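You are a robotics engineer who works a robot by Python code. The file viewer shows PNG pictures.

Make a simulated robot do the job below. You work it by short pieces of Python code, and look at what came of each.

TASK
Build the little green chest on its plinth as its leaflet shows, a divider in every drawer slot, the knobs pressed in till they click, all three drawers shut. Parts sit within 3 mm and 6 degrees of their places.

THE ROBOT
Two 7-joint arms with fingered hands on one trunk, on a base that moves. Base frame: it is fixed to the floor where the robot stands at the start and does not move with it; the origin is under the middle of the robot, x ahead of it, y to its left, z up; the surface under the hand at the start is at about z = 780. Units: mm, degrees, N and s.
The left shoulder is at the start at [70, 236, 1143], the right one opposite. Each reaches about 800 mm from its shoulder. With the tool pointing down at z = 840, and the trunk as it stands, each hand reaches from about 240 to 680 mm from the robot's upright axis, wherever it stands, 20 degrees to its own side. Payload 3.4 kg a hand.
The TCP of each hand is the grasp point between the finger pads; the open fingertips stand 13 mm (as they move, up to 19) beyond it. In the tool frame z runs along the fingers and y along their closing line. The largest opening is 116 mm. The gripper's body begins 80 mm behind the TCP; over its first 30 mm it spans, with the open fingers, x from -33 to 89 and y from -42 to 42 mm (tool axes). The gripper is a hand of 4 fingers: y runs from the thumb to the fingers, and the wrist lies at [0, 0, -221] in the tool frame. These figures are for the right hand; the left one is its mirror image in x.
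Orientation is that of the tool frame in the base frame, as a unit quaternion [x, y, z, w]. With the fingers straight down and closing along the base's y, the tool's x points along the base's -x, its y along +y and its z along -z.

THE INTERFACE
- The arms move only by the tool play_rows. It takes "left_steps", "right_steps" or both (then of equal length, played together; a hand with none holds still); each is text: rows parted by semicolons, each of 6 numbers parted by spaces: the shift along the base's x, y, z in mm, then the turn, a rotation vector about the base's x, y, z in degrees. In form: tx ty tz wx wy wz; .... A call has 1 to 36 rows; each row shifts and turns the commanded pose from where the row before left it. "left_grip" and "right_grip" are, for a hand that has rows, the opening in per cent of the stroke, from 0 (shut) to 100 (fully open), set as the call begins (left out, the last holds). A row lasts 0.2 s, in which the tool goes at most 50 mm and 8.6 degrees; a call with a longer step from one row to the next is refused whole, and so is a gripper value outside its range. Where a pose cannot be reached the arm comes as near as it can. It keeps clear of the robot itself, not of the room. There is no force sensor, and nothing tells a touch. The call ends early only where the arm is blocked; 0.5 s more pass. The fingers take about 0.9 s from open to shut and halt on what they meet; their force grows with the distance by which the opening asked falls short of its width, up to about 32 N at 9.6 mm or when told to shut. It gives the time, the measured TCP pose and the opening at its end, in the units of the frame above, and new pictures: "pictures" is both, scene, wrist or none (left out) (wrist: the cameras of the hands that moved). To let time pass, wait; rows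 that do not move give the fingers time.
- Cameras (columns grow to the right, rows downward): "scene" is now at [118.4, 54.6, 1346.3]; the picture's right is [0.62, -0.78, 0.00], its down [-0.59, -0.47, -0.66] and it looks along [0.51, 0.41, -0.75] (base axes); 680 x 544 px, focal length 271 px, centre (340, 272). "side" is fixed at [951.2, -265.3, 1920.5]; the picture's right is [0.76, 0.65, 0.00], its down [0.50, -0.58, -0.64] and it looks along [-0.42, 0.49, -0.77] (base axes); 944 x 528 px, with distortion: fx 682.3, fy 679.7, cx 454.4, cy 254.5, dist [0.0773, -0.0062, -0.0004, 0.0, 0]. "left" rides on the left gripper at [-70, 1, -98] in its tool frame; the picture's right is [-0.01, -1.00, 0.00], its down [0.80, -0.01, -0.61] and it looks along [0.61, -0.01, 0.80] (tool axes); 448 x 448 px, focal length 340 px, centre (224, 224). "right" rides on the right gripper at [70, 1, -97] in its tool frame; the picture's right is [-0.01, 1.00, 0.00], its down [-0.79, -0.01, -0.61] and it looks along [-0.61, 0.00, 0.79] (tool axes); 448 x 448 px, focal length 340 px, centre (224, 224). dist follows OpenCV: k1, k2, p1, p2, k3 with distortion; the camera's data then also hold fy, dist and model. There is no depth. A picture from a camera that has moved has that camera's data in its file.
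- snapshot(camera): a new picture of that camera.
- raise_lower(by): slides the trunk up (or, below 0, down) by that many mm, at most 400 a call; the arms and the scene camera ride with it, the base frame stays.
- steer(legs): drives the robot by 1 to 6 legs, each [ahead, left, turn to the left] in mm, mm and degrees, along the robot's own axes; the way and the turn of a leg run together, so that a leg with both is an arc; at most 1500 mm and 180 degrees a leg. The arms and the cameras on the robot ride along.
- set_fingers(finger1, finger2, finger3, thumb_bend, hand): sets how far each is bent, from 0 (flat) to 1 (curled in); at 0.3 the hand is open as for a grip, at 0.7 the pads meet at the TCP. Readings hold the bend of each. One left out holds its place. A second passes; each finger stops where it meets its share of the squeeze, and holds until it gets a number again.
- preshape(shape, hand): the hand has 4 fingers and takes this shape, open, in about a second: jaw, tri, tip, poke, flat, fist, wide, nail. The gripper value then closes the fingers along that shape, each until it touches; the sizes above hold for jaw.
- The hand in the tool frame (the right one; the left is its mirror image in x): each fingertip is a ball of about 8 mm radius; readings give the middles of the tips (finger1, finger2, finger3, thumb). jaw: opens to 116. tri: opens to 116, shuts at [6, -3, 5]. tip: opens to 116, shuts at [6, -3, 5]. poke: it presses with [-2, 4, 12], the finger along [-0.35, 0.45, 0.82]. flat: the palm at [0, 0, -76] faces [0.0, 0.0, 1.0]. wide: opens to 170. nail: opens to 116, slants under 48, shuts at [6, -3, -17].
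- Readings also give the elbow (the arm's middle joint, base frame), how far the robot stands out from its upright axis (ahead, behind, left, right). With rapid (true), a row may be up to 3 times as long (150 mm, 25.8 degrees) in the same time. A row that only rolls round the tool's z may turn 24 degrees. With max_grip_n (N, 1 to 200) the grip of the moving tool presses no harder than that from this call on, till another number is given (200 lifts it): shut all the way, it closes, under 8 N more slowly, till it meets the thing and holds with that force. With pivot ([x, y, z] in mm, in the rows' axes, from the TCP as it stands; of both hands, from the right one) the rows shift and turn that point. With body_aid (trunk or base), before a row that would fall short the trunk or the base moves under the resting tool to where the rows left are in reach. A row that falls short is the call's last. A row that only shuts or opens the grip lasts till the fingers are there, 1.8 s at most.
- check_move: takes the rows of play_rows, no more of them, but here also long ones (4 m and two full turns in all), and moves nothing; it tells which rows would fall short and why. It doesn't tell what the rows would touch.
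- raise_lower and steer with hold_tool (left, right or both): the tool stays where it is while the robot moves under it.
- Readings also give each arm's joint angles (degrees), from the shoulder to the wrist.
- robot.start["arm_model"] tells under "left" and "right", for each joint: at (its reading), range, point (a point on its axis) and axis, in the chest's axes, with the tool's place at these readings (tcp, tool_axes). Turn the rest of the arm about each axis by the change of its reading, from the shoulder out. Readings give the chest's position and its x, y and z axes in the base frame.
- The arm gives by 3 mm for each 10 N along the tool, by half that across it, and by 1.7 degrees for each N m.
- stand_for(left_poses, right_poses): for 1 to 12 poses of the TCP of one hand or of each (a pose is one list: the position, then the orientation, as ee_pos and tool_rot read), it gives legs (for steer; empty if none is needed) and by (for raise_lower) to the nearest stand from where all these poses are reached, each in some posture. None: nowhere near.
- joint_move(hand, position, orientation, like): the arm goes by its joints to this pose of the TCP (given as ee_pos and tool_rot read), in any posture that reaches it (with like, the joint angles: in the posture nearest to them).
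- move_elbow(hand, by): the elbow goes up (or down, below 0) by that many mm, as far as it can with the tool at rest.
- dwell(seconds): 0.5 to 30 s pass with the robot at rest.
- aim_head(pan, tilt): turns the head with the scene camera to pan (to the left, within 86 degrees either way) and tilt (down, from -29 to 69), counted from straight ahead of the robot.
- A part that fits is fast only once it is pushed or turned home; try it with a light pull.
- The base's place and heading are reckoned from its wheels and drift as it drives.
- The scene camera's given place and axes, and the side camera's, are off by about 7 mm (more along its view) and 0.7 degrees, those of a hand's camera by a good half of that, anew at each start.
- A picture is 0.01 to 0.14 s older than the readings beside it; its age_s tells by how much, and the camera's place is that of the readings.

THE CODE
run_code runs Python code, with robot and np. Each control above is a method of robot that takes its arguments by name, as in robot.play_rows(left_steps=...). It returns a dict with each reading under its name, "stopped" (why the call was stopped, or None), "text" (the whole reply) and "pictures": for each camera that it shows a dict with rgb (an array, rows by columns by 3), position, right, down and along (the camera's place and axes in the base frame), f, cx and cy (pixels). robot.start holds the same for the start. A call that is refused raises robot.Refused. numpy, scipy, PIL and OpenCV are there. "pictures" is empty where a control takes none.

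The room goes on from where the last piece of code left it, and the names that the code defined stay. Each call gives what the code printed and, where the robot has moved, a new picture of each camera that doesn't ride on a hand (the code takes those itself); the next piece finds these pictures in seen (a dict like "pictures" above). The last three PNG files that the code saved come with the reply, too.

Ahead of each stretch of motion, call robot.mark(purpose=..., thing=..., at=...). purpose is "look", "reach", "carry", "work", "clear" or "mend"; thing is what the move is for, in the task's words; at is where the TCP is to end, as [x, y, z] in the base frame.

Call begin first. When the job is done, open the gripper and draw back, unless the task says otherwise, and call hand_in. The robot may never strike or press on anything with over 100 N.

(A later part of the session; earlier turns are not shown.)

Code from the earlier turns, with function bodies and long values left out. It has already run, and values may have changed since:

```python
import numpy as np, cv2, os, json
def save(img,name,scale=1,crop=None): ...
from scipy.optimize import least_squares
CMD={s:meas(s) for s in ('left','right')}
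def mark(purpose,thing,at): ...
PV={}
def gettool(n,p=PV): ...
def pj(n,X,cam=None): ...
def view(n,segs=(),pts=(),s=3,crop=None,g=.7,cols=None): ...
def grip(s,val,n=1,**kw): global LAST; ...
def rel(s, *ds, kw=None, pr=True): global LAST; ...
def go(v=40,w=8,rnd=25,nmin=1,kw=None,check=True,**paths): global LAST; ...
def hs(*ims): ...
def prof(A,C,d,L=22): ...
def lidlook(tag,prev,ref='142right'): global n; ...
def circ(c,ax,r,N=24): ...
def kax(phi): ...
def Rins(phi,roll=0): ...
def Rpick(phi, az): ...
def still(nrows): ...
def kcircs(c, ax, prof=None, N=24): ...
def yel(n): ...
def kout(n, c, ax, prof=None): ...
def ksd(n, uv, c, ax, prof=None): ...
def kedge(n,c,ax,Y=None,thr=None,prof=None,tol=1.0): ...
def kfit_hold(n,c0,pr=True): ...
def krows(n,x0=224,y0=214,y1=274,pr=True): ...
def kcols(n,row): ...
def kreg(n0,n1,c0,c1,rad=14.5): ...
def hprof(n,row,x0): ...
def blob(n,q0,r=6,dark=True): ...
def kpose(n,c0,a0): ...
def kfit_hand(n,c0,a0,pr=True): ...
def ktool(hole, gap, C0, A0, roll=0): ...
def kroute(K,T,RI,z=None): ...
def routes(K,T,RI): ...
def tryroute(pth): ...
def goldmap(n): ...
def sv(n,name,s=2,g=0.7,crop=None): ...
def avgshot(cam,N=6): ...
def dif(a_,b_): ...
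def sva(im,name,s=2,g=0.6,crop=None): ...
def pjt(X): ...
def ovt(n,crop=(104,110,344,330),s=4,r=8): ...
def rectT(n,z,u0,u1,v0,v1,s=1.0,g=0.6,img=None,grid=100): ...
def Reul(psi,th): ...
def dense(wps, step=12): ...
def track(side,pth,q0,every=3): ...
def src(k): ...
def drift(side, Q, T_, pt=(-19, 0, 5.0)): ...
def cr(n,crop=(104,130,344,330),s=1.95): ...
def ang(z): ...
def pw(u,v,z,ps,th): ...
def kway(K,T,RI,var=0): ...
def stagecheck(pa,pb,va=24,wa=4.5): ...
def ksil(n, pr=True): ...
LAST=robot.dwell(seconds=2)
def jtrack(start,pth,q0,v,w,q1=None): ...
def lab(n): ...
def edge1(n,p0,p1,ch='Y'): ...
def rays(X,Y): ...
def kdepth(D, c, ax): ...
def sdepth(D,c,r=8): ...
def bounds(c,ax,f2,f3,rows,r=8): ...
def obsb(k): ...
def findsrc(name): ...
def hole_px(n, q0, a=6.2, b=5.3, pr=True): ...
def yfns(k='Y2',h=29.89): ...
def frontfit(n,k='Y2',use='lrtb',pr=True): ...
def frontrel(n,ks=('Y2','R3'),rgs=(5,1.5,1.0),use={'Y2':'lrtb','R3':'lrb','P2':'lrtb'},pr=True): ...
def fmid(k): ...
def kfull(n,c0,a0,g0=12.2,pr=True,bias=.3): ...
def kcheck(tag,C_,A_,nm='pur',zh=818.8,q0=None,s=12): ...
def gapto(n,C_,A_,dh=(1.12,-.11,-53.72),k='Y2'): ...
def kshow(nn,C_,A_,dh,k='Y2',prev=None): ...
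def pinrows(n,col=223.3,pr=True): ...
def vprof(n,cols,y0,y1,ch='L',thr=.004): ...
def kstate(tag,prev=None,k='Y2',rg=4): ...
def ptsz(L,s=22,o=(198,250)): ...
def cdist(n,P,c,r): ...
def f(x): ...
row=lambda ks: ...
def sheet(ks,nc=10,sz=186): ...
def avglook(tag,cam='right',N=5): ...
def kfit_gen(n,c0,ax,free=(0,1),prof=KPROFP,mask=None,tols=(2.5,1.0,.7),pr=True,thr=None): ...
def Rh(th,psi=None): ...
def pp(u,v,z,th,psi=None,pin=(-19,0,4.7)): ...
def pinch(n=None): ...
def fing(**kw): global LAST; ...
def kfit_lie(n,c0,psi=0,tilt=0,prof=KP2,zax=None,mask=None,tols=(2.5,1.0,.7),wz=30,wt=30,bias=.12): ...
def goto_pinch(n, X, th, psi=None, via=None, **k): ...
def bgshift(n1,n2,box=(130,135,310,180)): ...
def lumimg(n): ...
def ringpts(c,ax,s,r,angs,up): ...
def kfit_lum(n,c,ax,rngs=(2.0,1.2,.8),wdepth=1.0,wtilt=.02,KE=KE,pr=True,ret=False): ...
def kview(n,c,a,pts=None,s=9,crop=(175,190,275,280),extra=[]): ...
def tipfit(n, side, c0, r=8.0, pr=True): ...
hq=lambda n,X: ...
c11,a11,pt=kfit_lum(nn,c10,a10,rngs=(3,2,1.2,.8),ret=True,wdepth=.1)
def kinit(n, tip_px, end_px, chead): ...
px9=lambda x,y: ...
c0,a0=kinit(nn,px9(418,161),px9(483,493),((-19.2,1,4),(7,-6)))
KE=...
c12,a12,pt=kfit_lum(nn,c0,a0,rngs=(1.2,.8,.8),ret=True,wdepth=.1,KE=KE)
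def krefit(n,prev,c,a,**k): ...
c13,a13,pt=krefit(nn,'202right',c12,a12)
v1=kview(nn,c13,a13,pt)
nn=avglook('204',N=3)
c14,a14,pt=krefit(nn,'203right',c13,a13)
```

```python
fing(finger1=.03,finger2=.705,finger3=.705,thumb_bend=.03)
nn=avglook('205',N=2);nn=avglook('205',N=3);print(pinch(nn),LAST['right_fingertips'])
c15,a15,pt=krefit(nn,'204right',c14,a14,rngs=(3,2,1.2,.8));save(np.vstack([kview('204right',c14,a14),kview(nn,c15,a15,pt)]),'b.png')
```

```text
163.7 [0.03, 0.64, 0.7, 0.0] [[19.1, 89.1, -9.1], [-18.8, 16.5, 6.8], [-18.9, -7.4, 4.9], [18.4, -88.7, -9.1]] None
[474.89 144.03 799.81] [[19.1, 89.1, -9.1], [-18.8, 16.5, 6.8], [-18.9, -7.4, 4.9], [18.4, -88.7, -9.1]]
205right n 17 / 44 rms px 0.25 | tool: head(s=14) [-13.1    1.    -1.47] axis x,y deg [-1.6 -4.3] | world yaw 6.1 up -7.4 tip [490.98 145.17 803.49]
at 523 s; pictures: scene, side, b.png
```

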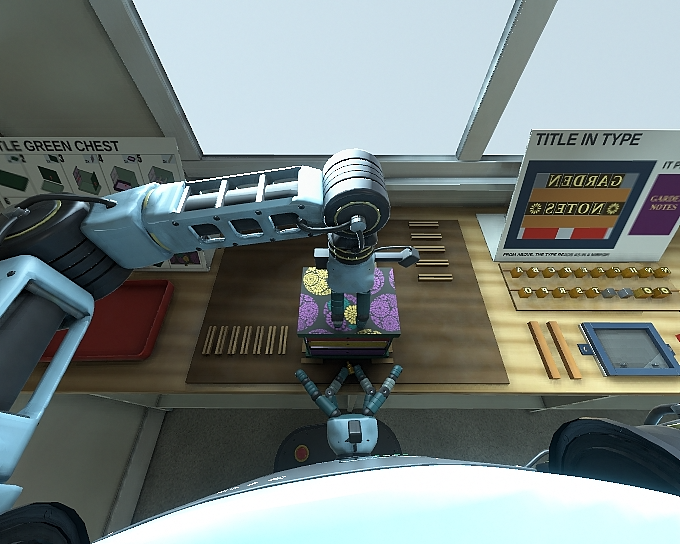

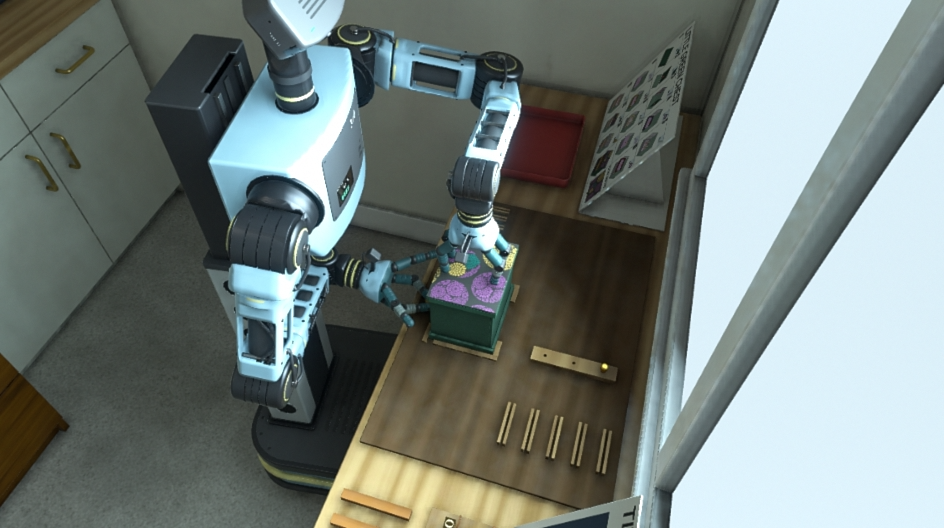

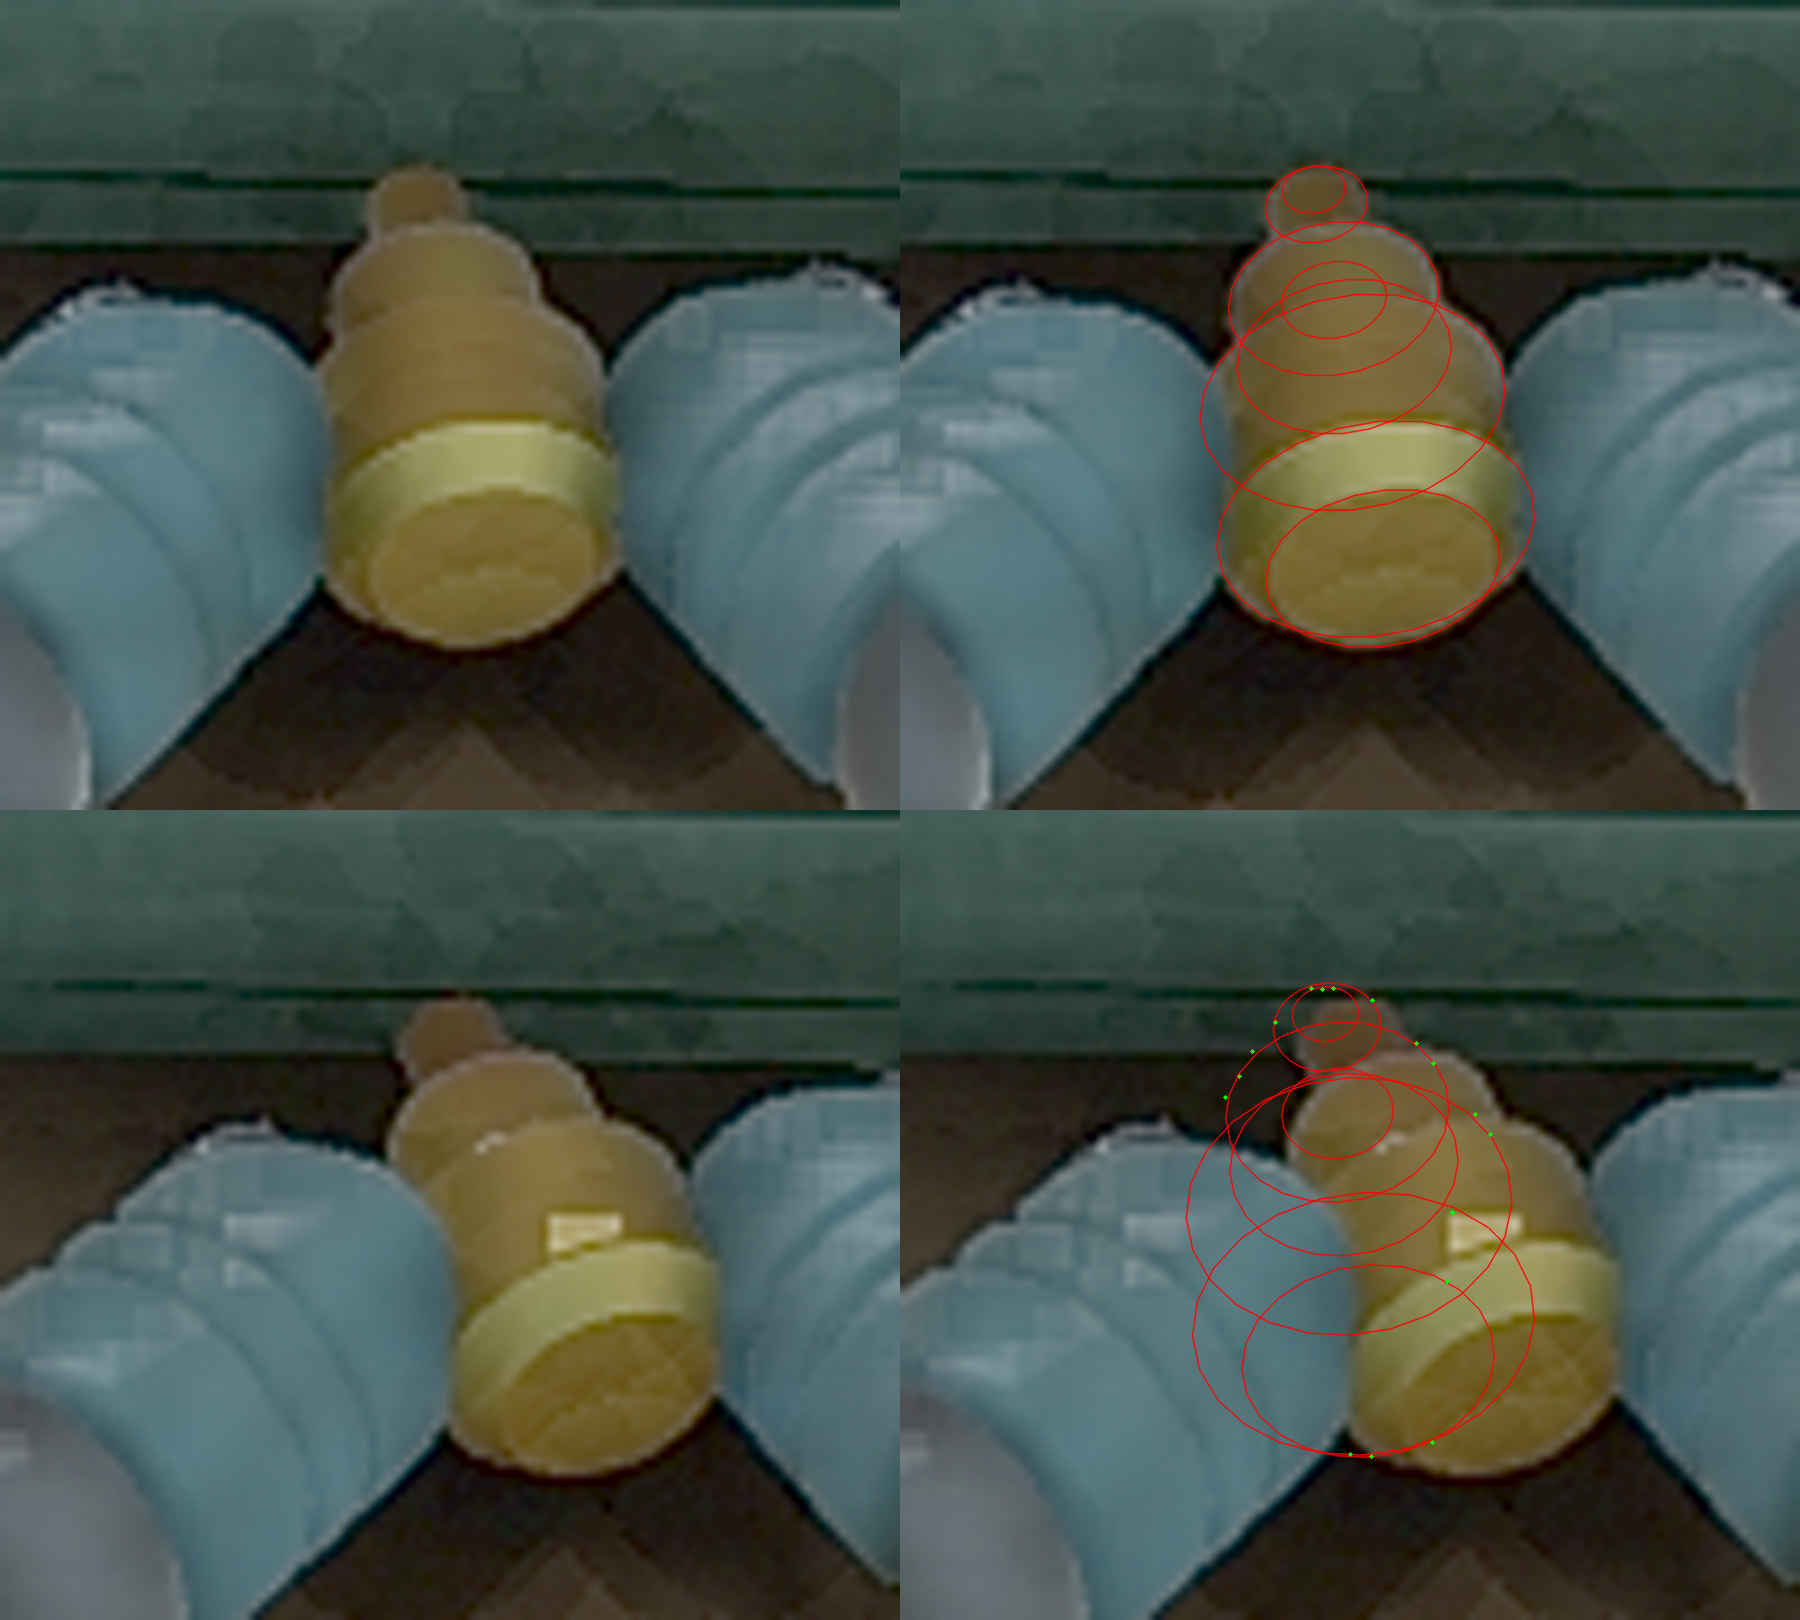

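```python
mark('mend','knob',CMD['right'][0]+[0,0,-4])
rel('right',(0,0,-2),(0,0,-1.6),kw=dict(max_grip_n=10))
fing(finger2=.705,finger3=.66)
nn=avglook('206',N=2);nn=avglook('206',N=3);print(pinch(nn),LAST['right_fingertips'])
save(hs(view('205right',s=9,crop=(175,190,275,280),g=.5),view(nn,s=9,crop=(175,190,275,280),g=.5)),'b.png')
```

```text
right [472.4 145.8 814.8] err [-0.1  1.7 -0.3] rot [-0.1 -0.2 -0.3] w 163.7 q [ -7  23 -89 106  90  94   8] 
163.7 [0.03, 0.67, 0.65, 0.0] [[19.1, 89.1, -9.1], [-18.4, 12.9, 6.5], [-18.9, -15.1, 6.2], [18.4, -88.7, -9.1]] None
[474.8  145.02 795.24] [[19.1, 89.1, -9.1], [-18.4, 12.9, 6.5], [-18.9, -15.1, 6.2], [18.4, -88.7, -9.1]]
at 529 s; pictures: scene, side, b.png
```

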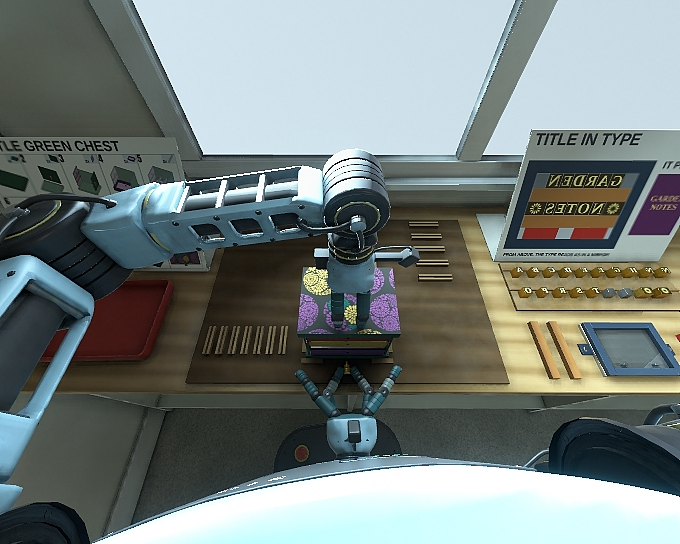

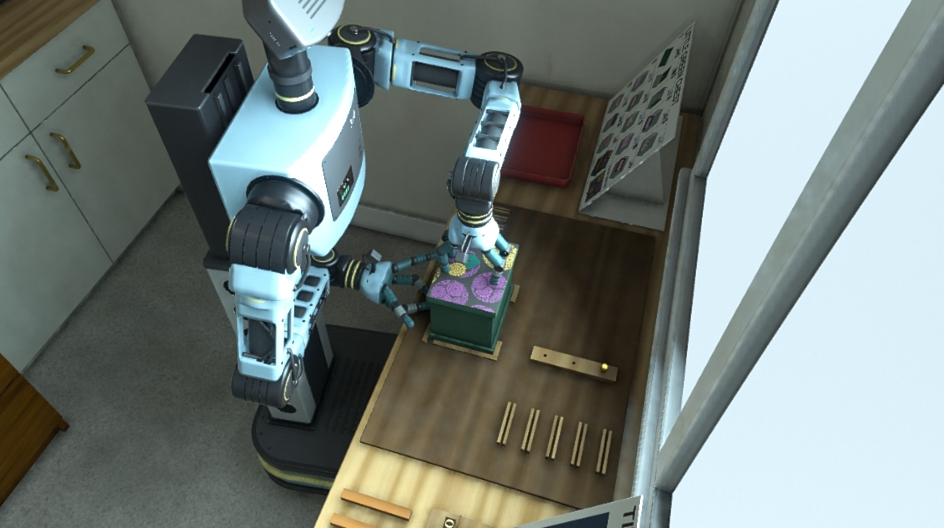

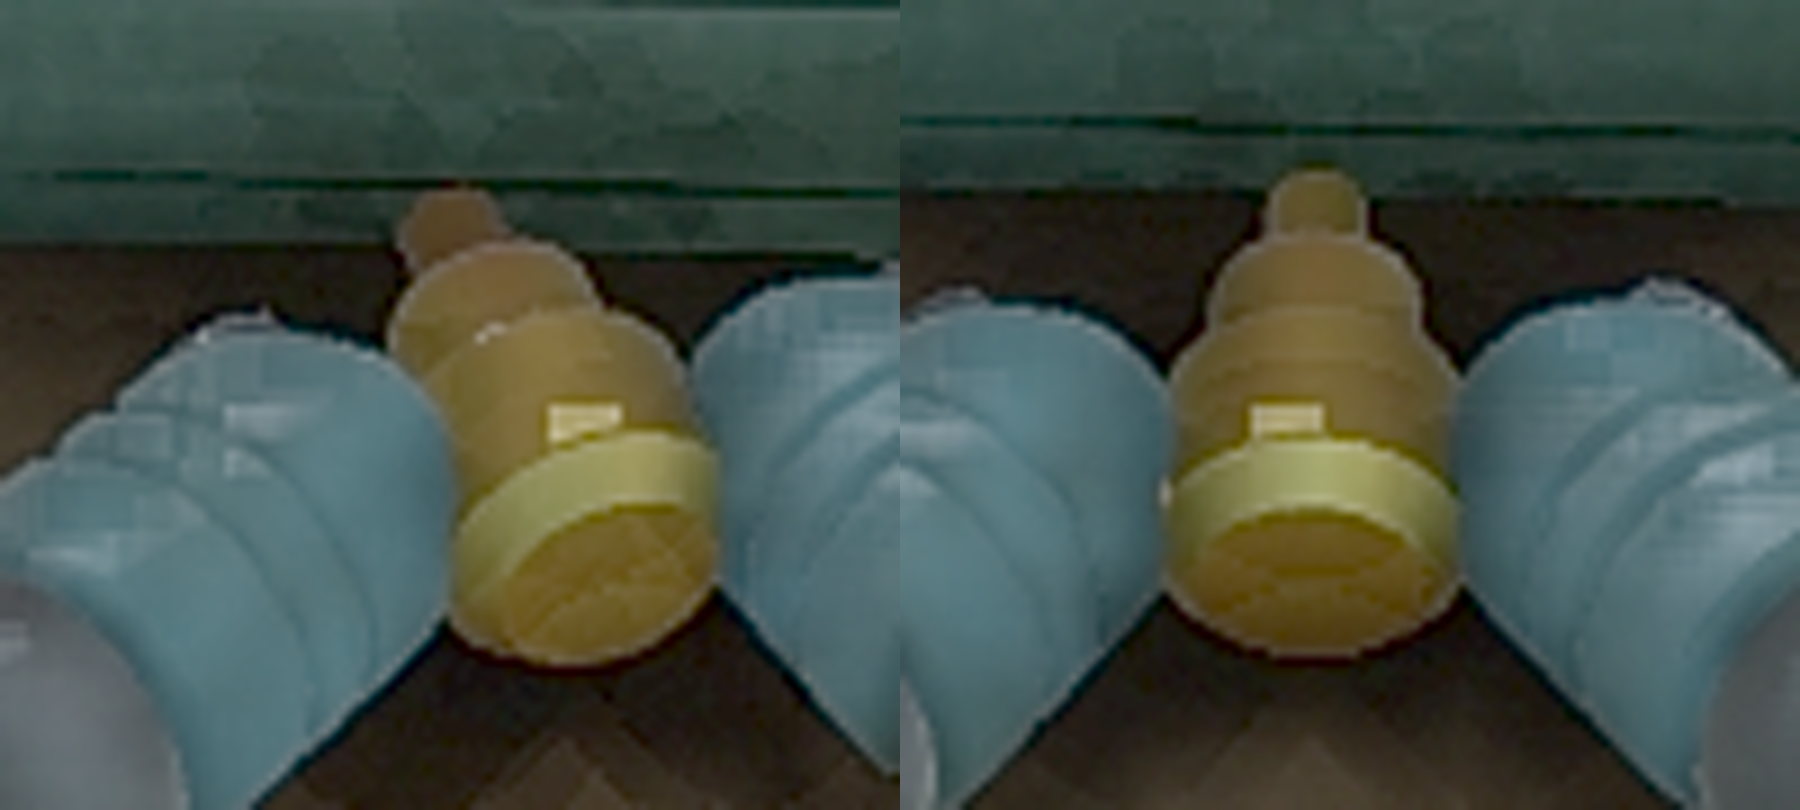

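```python
mark('reach','knob',CMD['right'][0]+[-1,0,0])
rel('right',(0,0,0),(0,0,0),(0,0,0),(-.6,0,.2),(-.6,0,.2),kw=dict(right_grip=18,max_grip_n=8))
nn=avglook('207',N=2);nn=avglook('207',N=3);print(pinch(nn),LAST['right_fingertips'])
c0,a0=kinit(nn,px9(415,170),px9(412,507),((-19.3,0,4),(6,0)))
c17,a17,pt=kfit_lum(nn,c0,a0,rngs=(4,2,1.2,.8),ret=True,wdepth=.1,KE=KE);tipfit(nn,1,(-19,18,6));tipfit(nn,-1,(-19,-18,6))
print('hole',bgshift('199right',nn,hq('199right',[505.5,144,819.3])))
save(kview(nn,c17,a17,pt),'b.png');save(view(nn,s=3,g=.55),'a.png')
```

```text
right [470.  145.3 815. ] err [-1.4  1.2 -0.5] rot [-0.2  0.  -0.4] w 21.5 q [ -7  23 -89 106  90  94   8] 
[472.53 145.69 795.73] [[18.7, 18.7, 4.6], [-18.9, 19.2, 5.1], [-18.8, -19.9, 5.2], [18.8, -18.9, 5.2]]
207right n 44 / 44 rms px 0.16 | tool: head(s=14) [-19.99  -0.79   5.22] axis x,y deg [ 7.1 -1.1] | world yaw 3.0 up 1.2 tip [494.79 147.65 795.17]
207right tip 1 [19.12  6.06] rms 0.1
207right tip -1 [-18.65   5.63] rms 0.13
hole (array([ 1.62, -0.52]), 0.952)
at 532 s; pictures: scene, side, b.png, a.png
```

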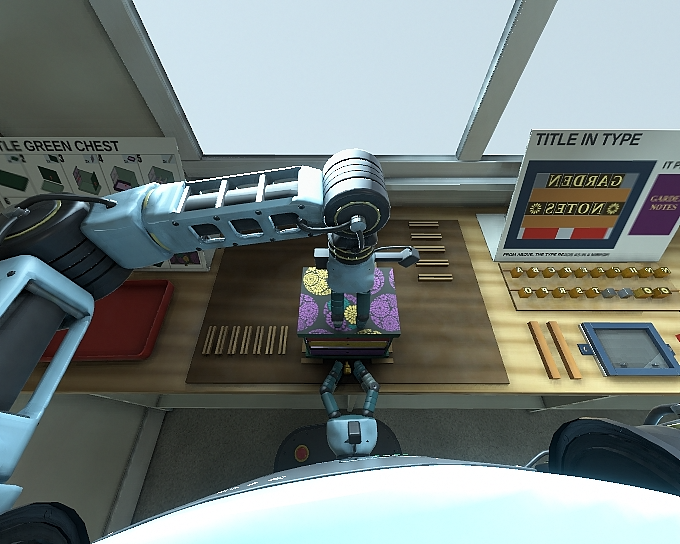

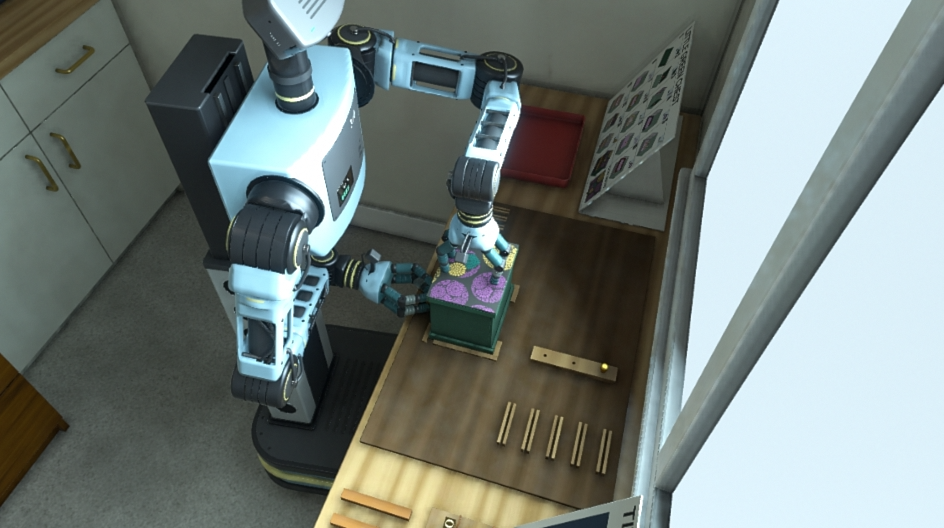

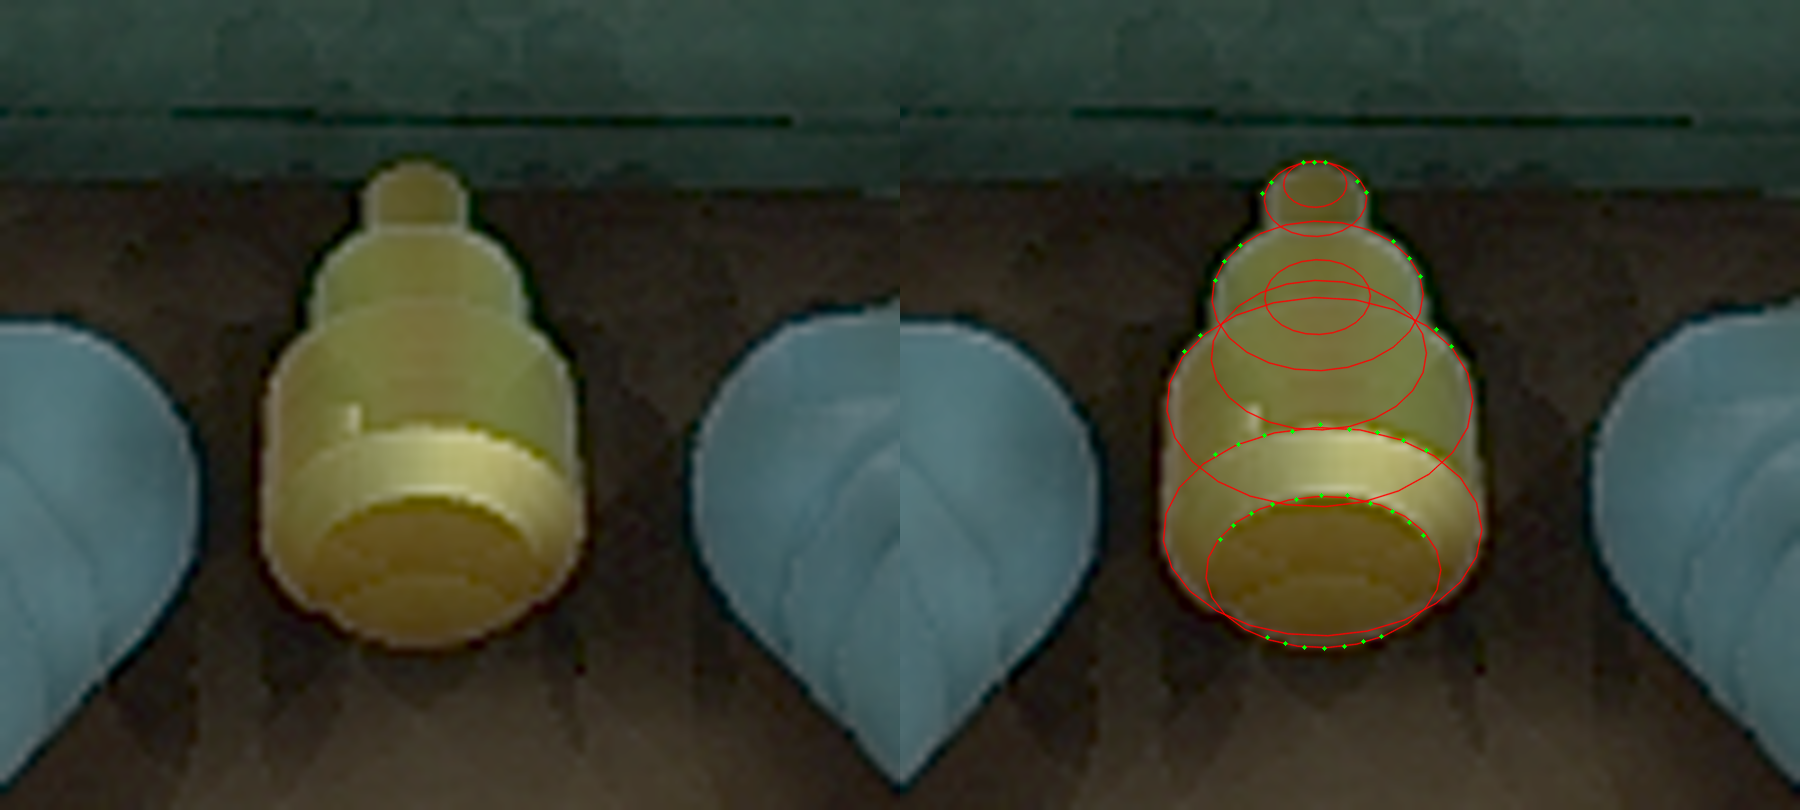

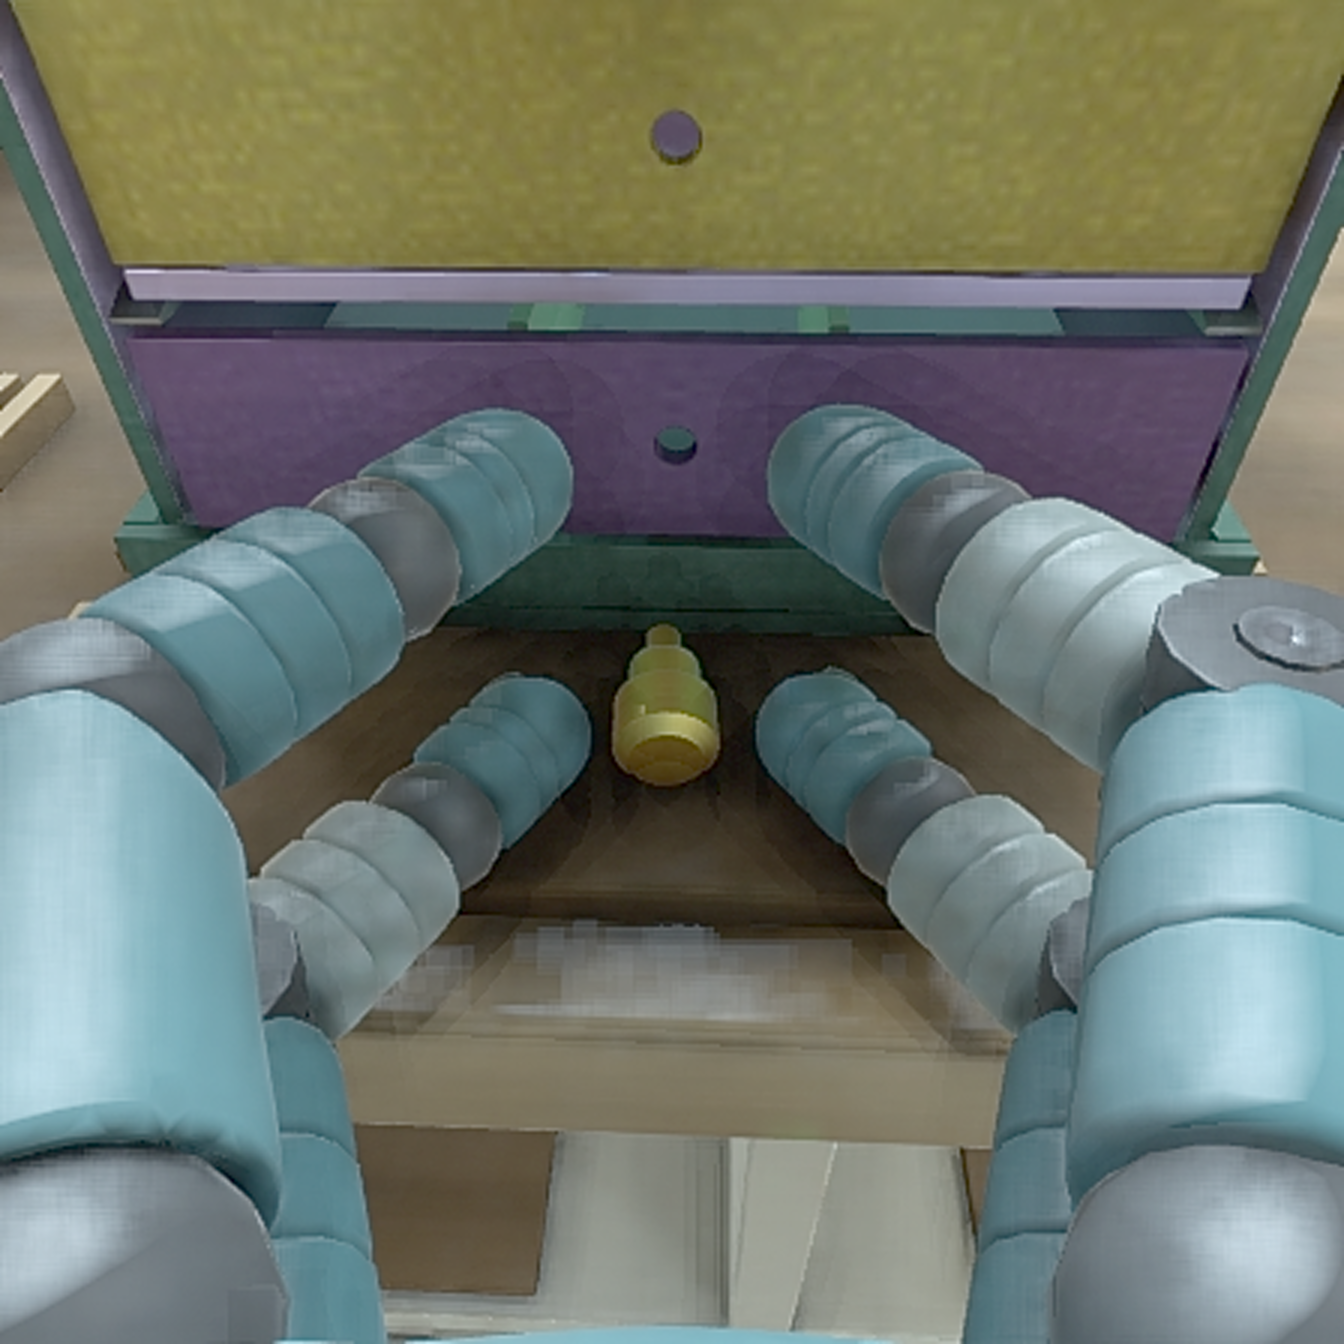

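```python
rel('right',(.9,.9,-1.2))
nn=avglook('208',N=3);print(pinch(nn))
c18,a18,pt=kfit_lum(nn,c17,a17,rngs=(4,2,1.2,.8),ret=True,wdepth=.1,KE=KE)
p,R=gettool(nn);H_=R.T@(c18-14*a18-p)
if abs(H_[1])<.7 and 3.3<H_[2]<5.0 and H_[0]>-19.7:
    grip('right',0,n=2,max_grip_n=8)
    nn=avglook('209',N=2);nn=avglook('209',N=3)
    c19,a19,pt=kfit_lum(nn,c18,a18,rngs=(3,2,1.2,.8),ret=True,wdepth=.1,KE=KE);save(kview(nn,c19,a19,pt),'b.png')
else: save(kview(nn,c18,a18,pt),'b.png')
```

```text
right [472.9 145.1 814.8] err [0.7 0.1 0.5] rot [-0.2  0.  -0.4] w 21.1 q [ -7  23 -89 106  90  94   8] 
[475.35 145.83 795.27]
208right n 44 / 44 rms px 0.18 | tool: head(s=14) [-19.93   0.03   4.36] axis x,y deg [ 7.4 -1.3] | world yaw 3.1 up 1.4 tip [496.77 146.97 794.93]
at 532 s; pictures: scene, side, b.png
```

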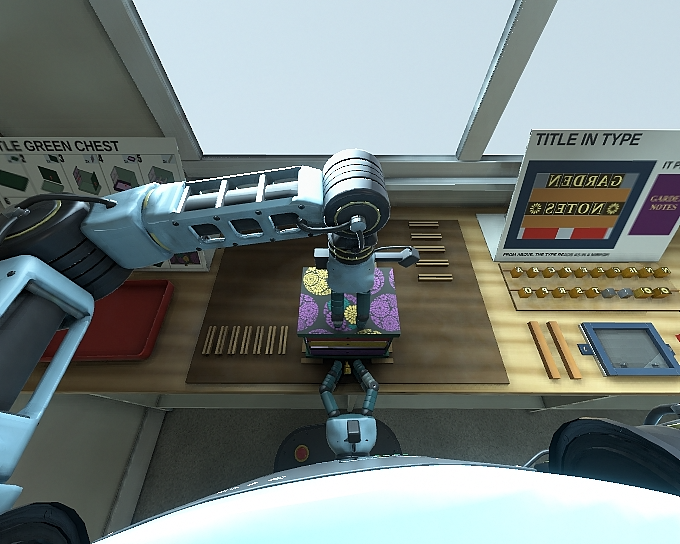

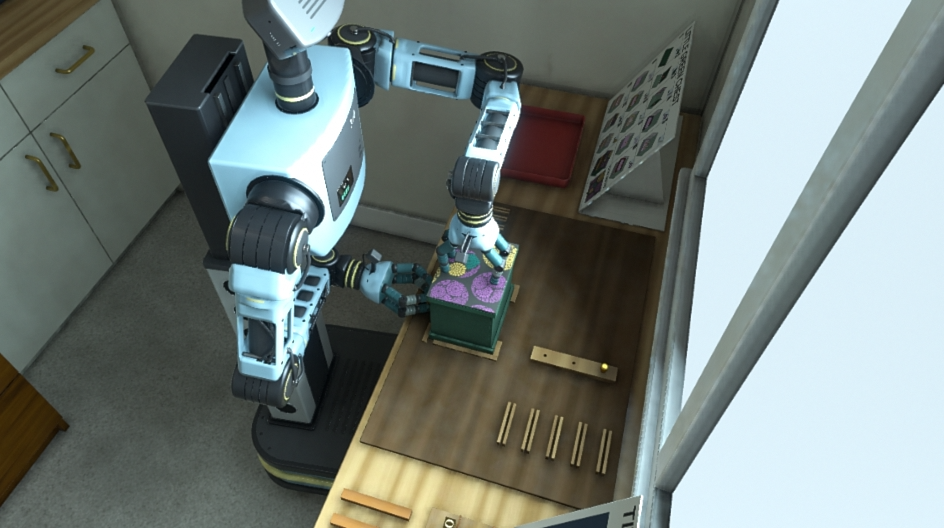

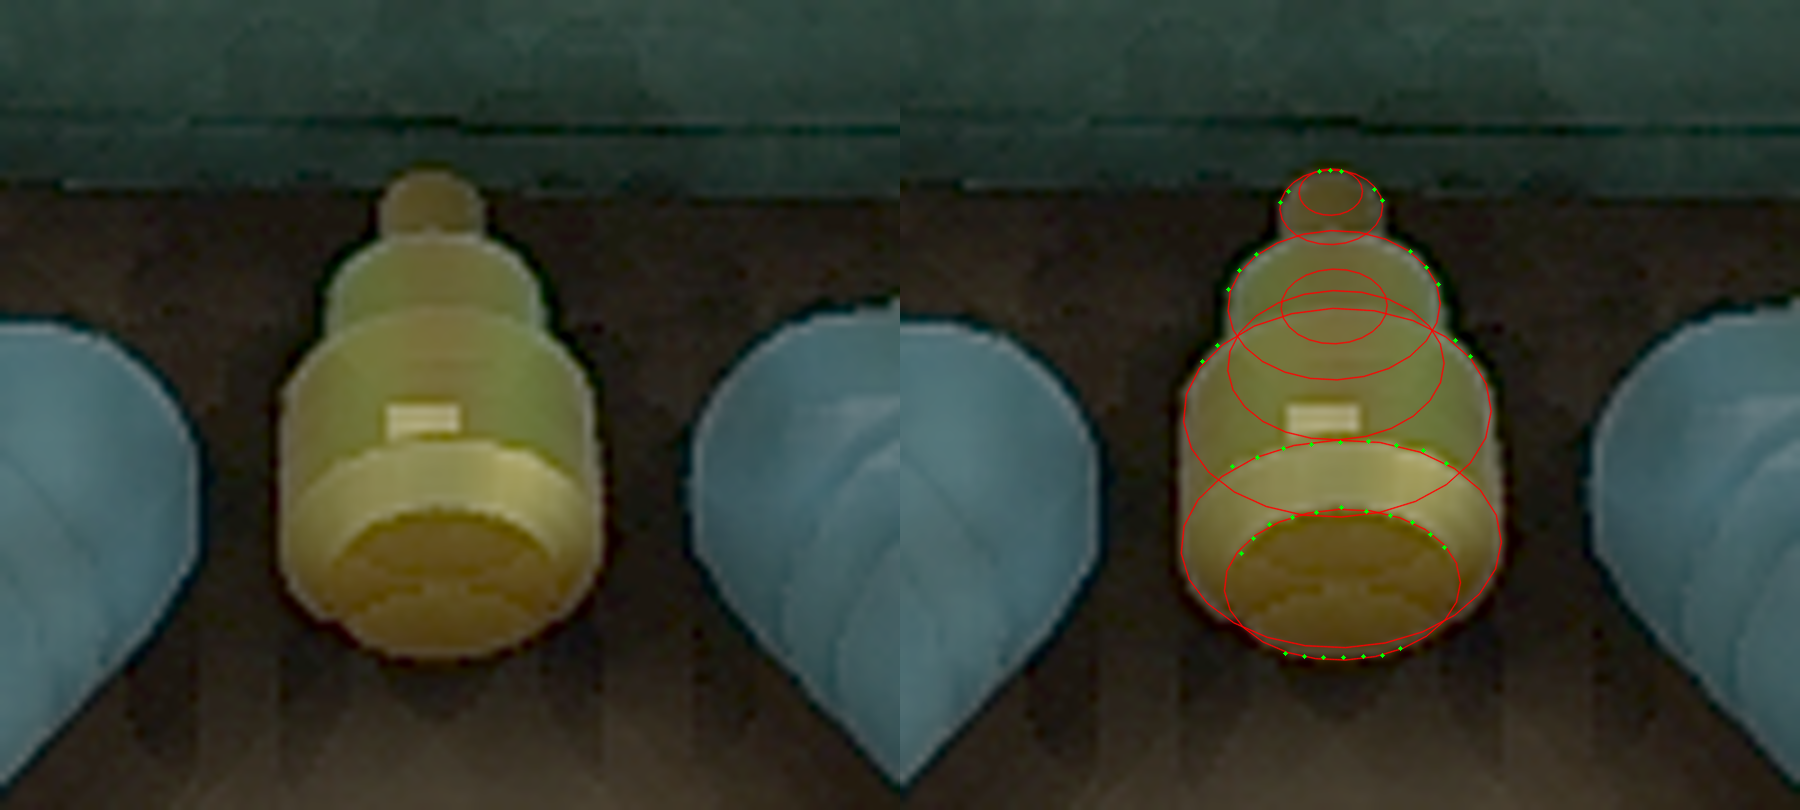

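```python
grip('right',0,n=2,max_grip_n=8)
nn=avglook('209',N=2);nn=avglook('209',N=3)
c19,a19,pt=kfit_lum(nn,c18,a18,rngs=(3,2,1.2,.8),ret=True,wdepth=.1,KE=KE);v1=kview(nn,c19,a19,pt)
rel('right',(0,0,-1),(0,0,-1.1))
nn=avglook('210',N=3);print(LAST['right_fingertips'])
c20,a20,pt=krefit(nn,'209right',c19,a19,rngs=(3,2,1.2,.8));print('plinth',bgshift('209right',nn,(140,196,205,216)),'knob end',bgshift('209right',nn,(214,242,234,266)))
save(np.vstack([v1,kview(nn,c20,a20,pt)]),'b.png')
```

```text
right [473.2 145.1 814.6] err [0.9 0.1 0.3] rot [-0.2  0.  -0.4] w 2.1 q [ -7  23 -89 106  90  94   8] 
[[19.9, 5.8, 3.6], [-19.3, 12.5, 4.7], [-18.8, -12.4, 4.3], [18.9, -6.9, 3.8]]
209right n 42 / 44 rms px 0.16 | tool: head(s=14) [-19.42  -0.45   3.62] axis x,y deg [ 7.3 -0.4] | world yaw 2.2 up 1.4 tip [496.31 147.11 795.33]
right [472.  145.3 812.2] err [-0.2  0.3 -0. ] rot [-0.1 -0.1 -0.5] w 2.4 q [ -7  23 -89 106  90  94   8] 
[[19.9, 5.8, 3.6], [-19.3, 12.5, 4.7], [-18.8, -12.4, 4.3], [18.9, -6.9, 3.8]]
210right n 43 / 44 rms px 0.18 | tool: head(s=14) [-19.03  -0.46   3.66] axis x,y deg [ 7.2 -0.3] | world yaw 2.1 up 1.4 tip [495.31 146.38 794.27]
plinth (array([ 0.12, -0.07]), 0.999) knob end (array([ 0.29, -0.83]), 0.995)
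at 539 s; pictures: scene, side, b.png
```

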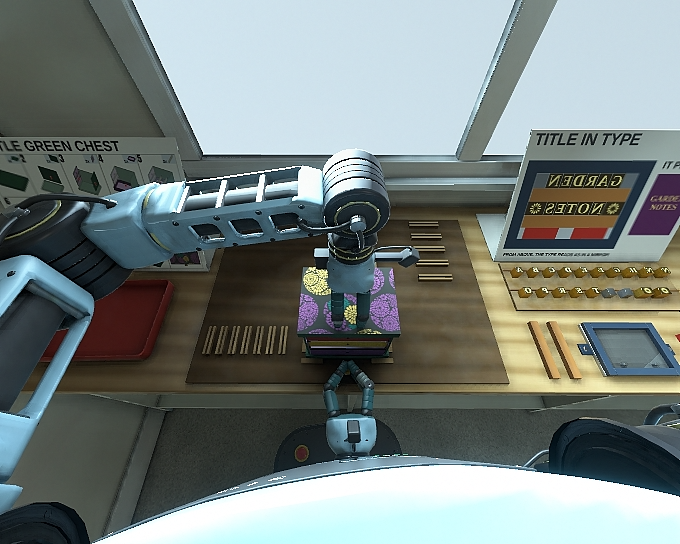

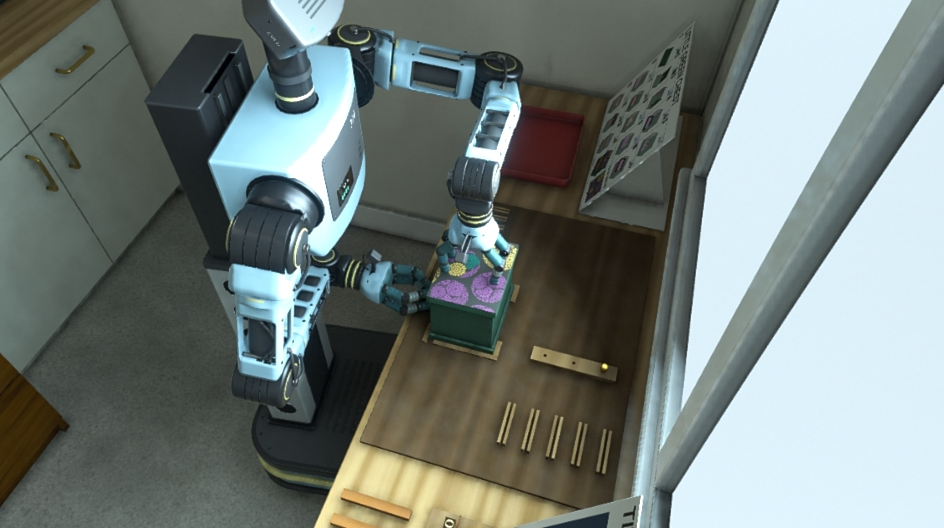

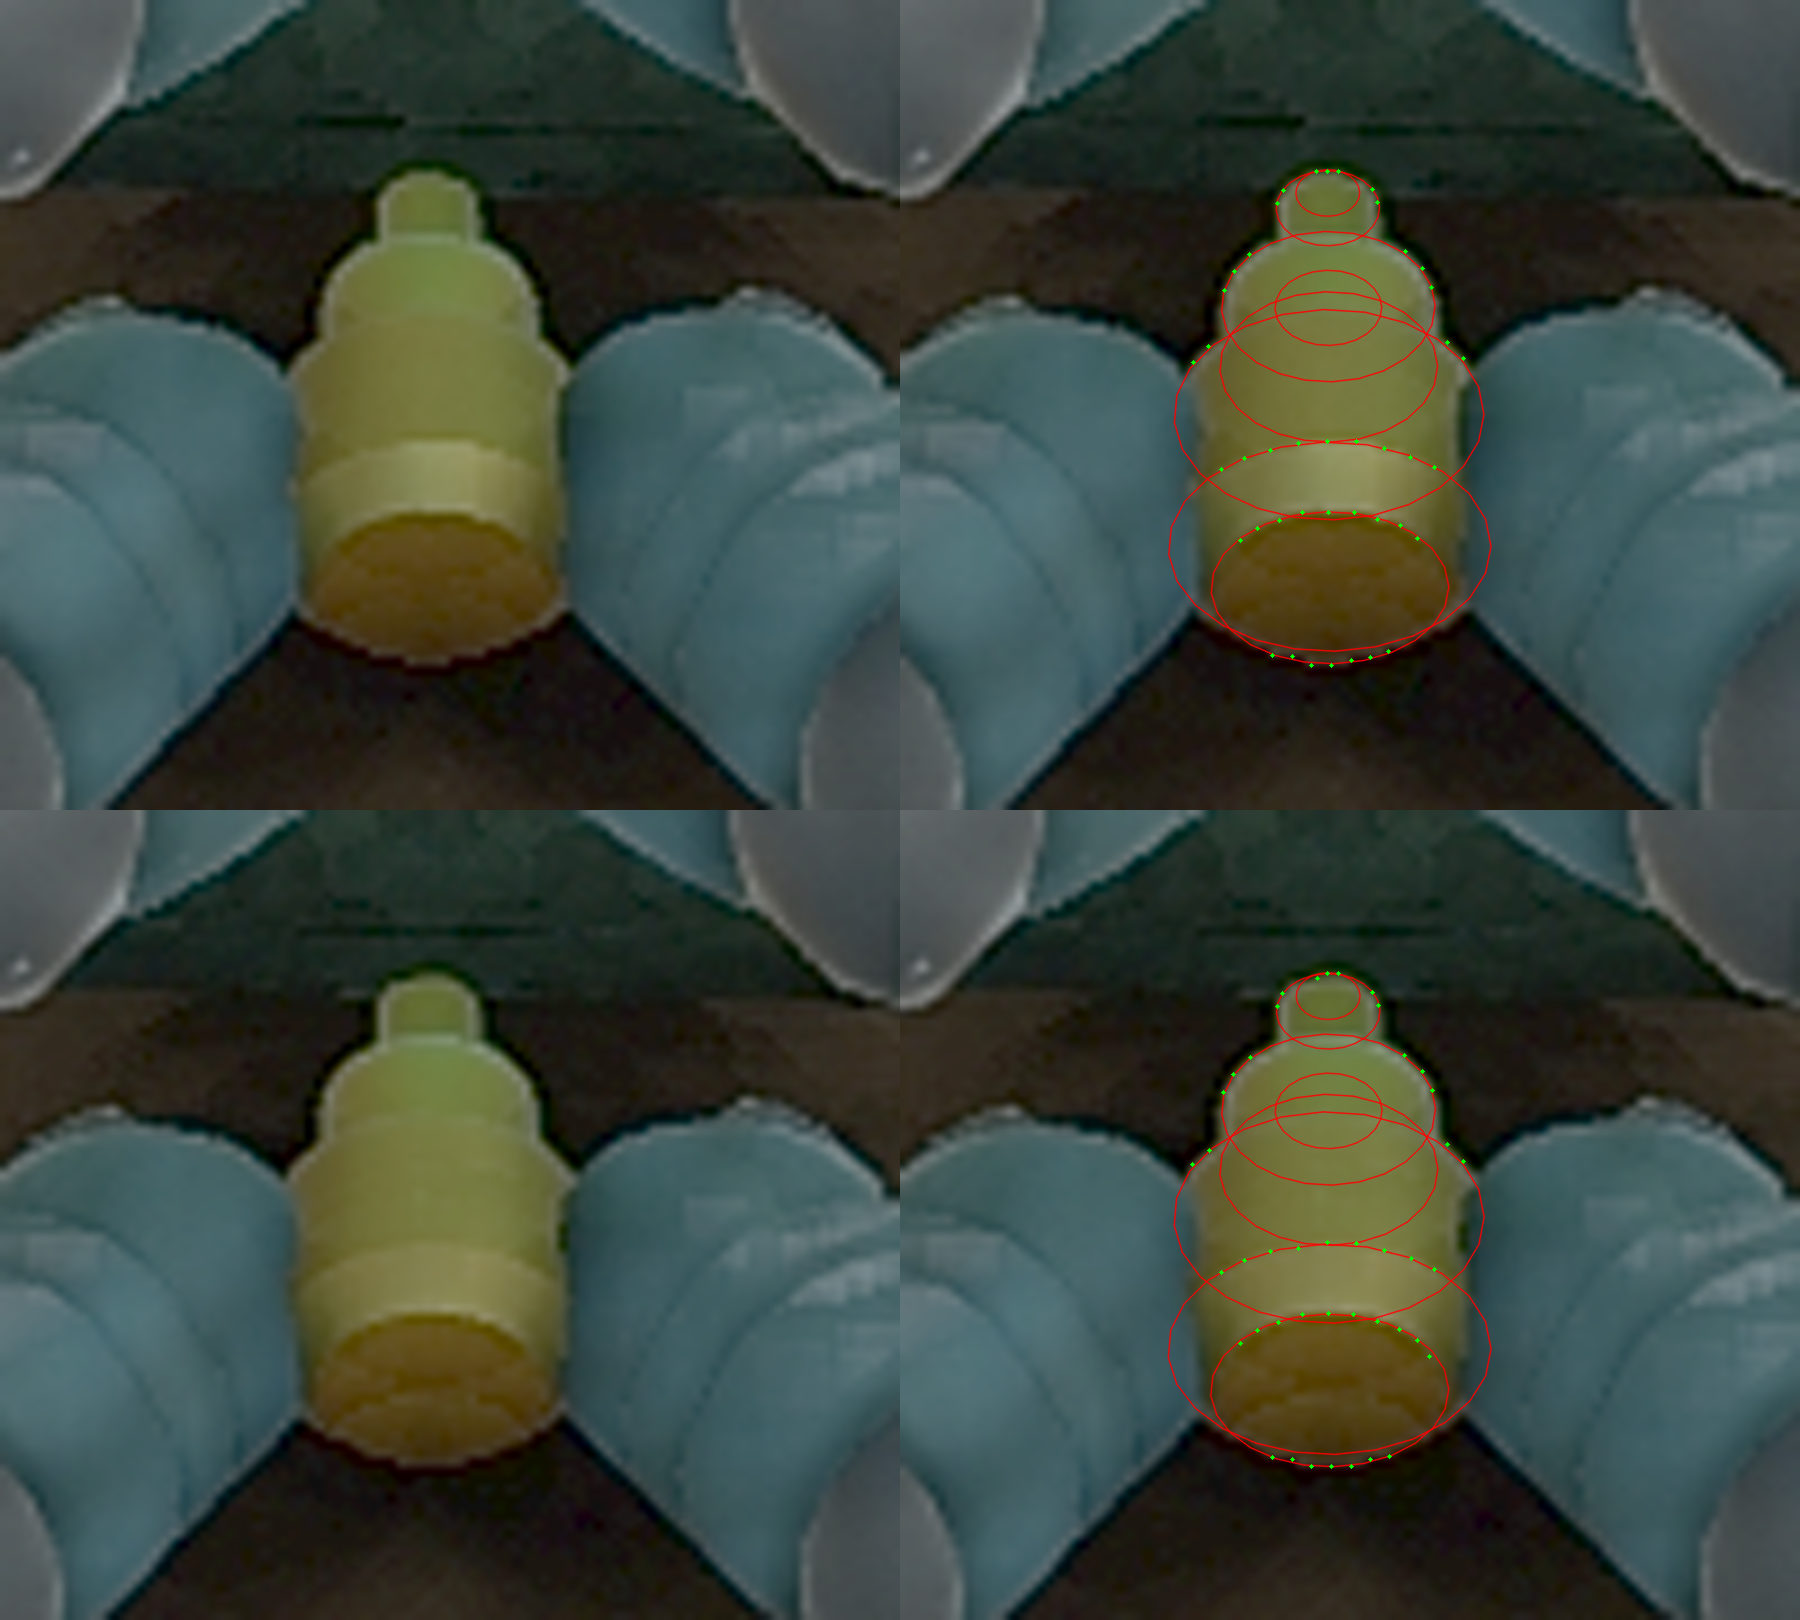

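```python
p,R=CMD['right'];R2=Rh(6.0,-.73+.1);tipT=gettool(nn)[1].T@(c20+7.9*a20-gettool(nn)[0]);print(tipT)
tip0=p+R.apply(tipT);tgt=tip0+[4.5,-2.2,26.3];T2=tgt-R2.apply(tipT)
mark('carry','knob',T2)
go(right=[(p+[0,0,9],R),(T2+[-2,0,-3],R2),(T2,R2)],v=6,w=2,rnd=3)
nn=avglook('211',N=4)
c21,a21,pt=krefit(nn,'210right',c20,a20,rngs=(2,1.2,.8))
frontrel(nn,ks=('Y2',),rgs=(5,2,1.2,1))
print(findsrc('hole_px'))
save(view(nn,[f(PV) for f in yfns('Y2').values()],s=3,g=.55),'a.png');save(kview(nn,c21,a21,pt),'b.png')
```

```text
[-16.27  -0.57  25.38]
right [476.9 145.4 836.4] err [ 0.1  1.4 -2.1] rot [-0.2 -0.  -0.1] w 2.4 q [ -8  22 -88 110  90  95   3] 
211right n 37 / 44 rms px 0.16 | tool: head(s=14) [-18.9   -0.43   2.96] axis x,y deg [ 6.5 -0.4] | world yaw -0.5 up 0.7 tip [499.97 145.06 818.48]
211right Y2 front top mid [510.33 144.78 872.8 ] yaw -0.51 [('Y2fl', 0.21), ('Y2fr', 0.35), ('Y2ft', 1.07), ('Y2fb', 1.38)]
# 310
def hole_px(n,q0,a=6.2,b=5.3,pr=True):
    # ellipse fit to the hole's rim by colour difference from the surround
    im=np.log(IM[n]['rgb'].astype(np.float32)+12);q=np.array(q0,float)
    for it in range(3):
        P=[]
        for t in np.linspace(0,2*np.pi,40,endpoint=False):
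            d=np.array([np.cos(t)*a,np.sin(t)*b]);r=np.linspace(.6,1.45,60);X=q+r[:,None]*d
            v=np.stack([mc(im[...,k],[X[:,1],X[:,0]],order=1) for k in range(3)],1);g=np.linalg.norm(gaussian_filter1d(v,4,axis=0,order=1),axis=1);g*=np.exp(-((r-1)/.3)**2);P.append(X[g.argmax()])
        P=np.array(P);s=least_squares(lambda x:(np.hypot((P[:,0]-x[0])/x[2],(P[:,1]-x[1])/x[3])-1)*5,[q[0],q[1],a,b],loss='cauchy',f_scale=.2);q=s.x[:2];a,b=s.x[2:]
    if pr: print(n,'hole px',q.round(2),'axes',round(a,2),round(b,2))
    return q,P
at 543 s; pictures: scene, side, a.png, b.png
```

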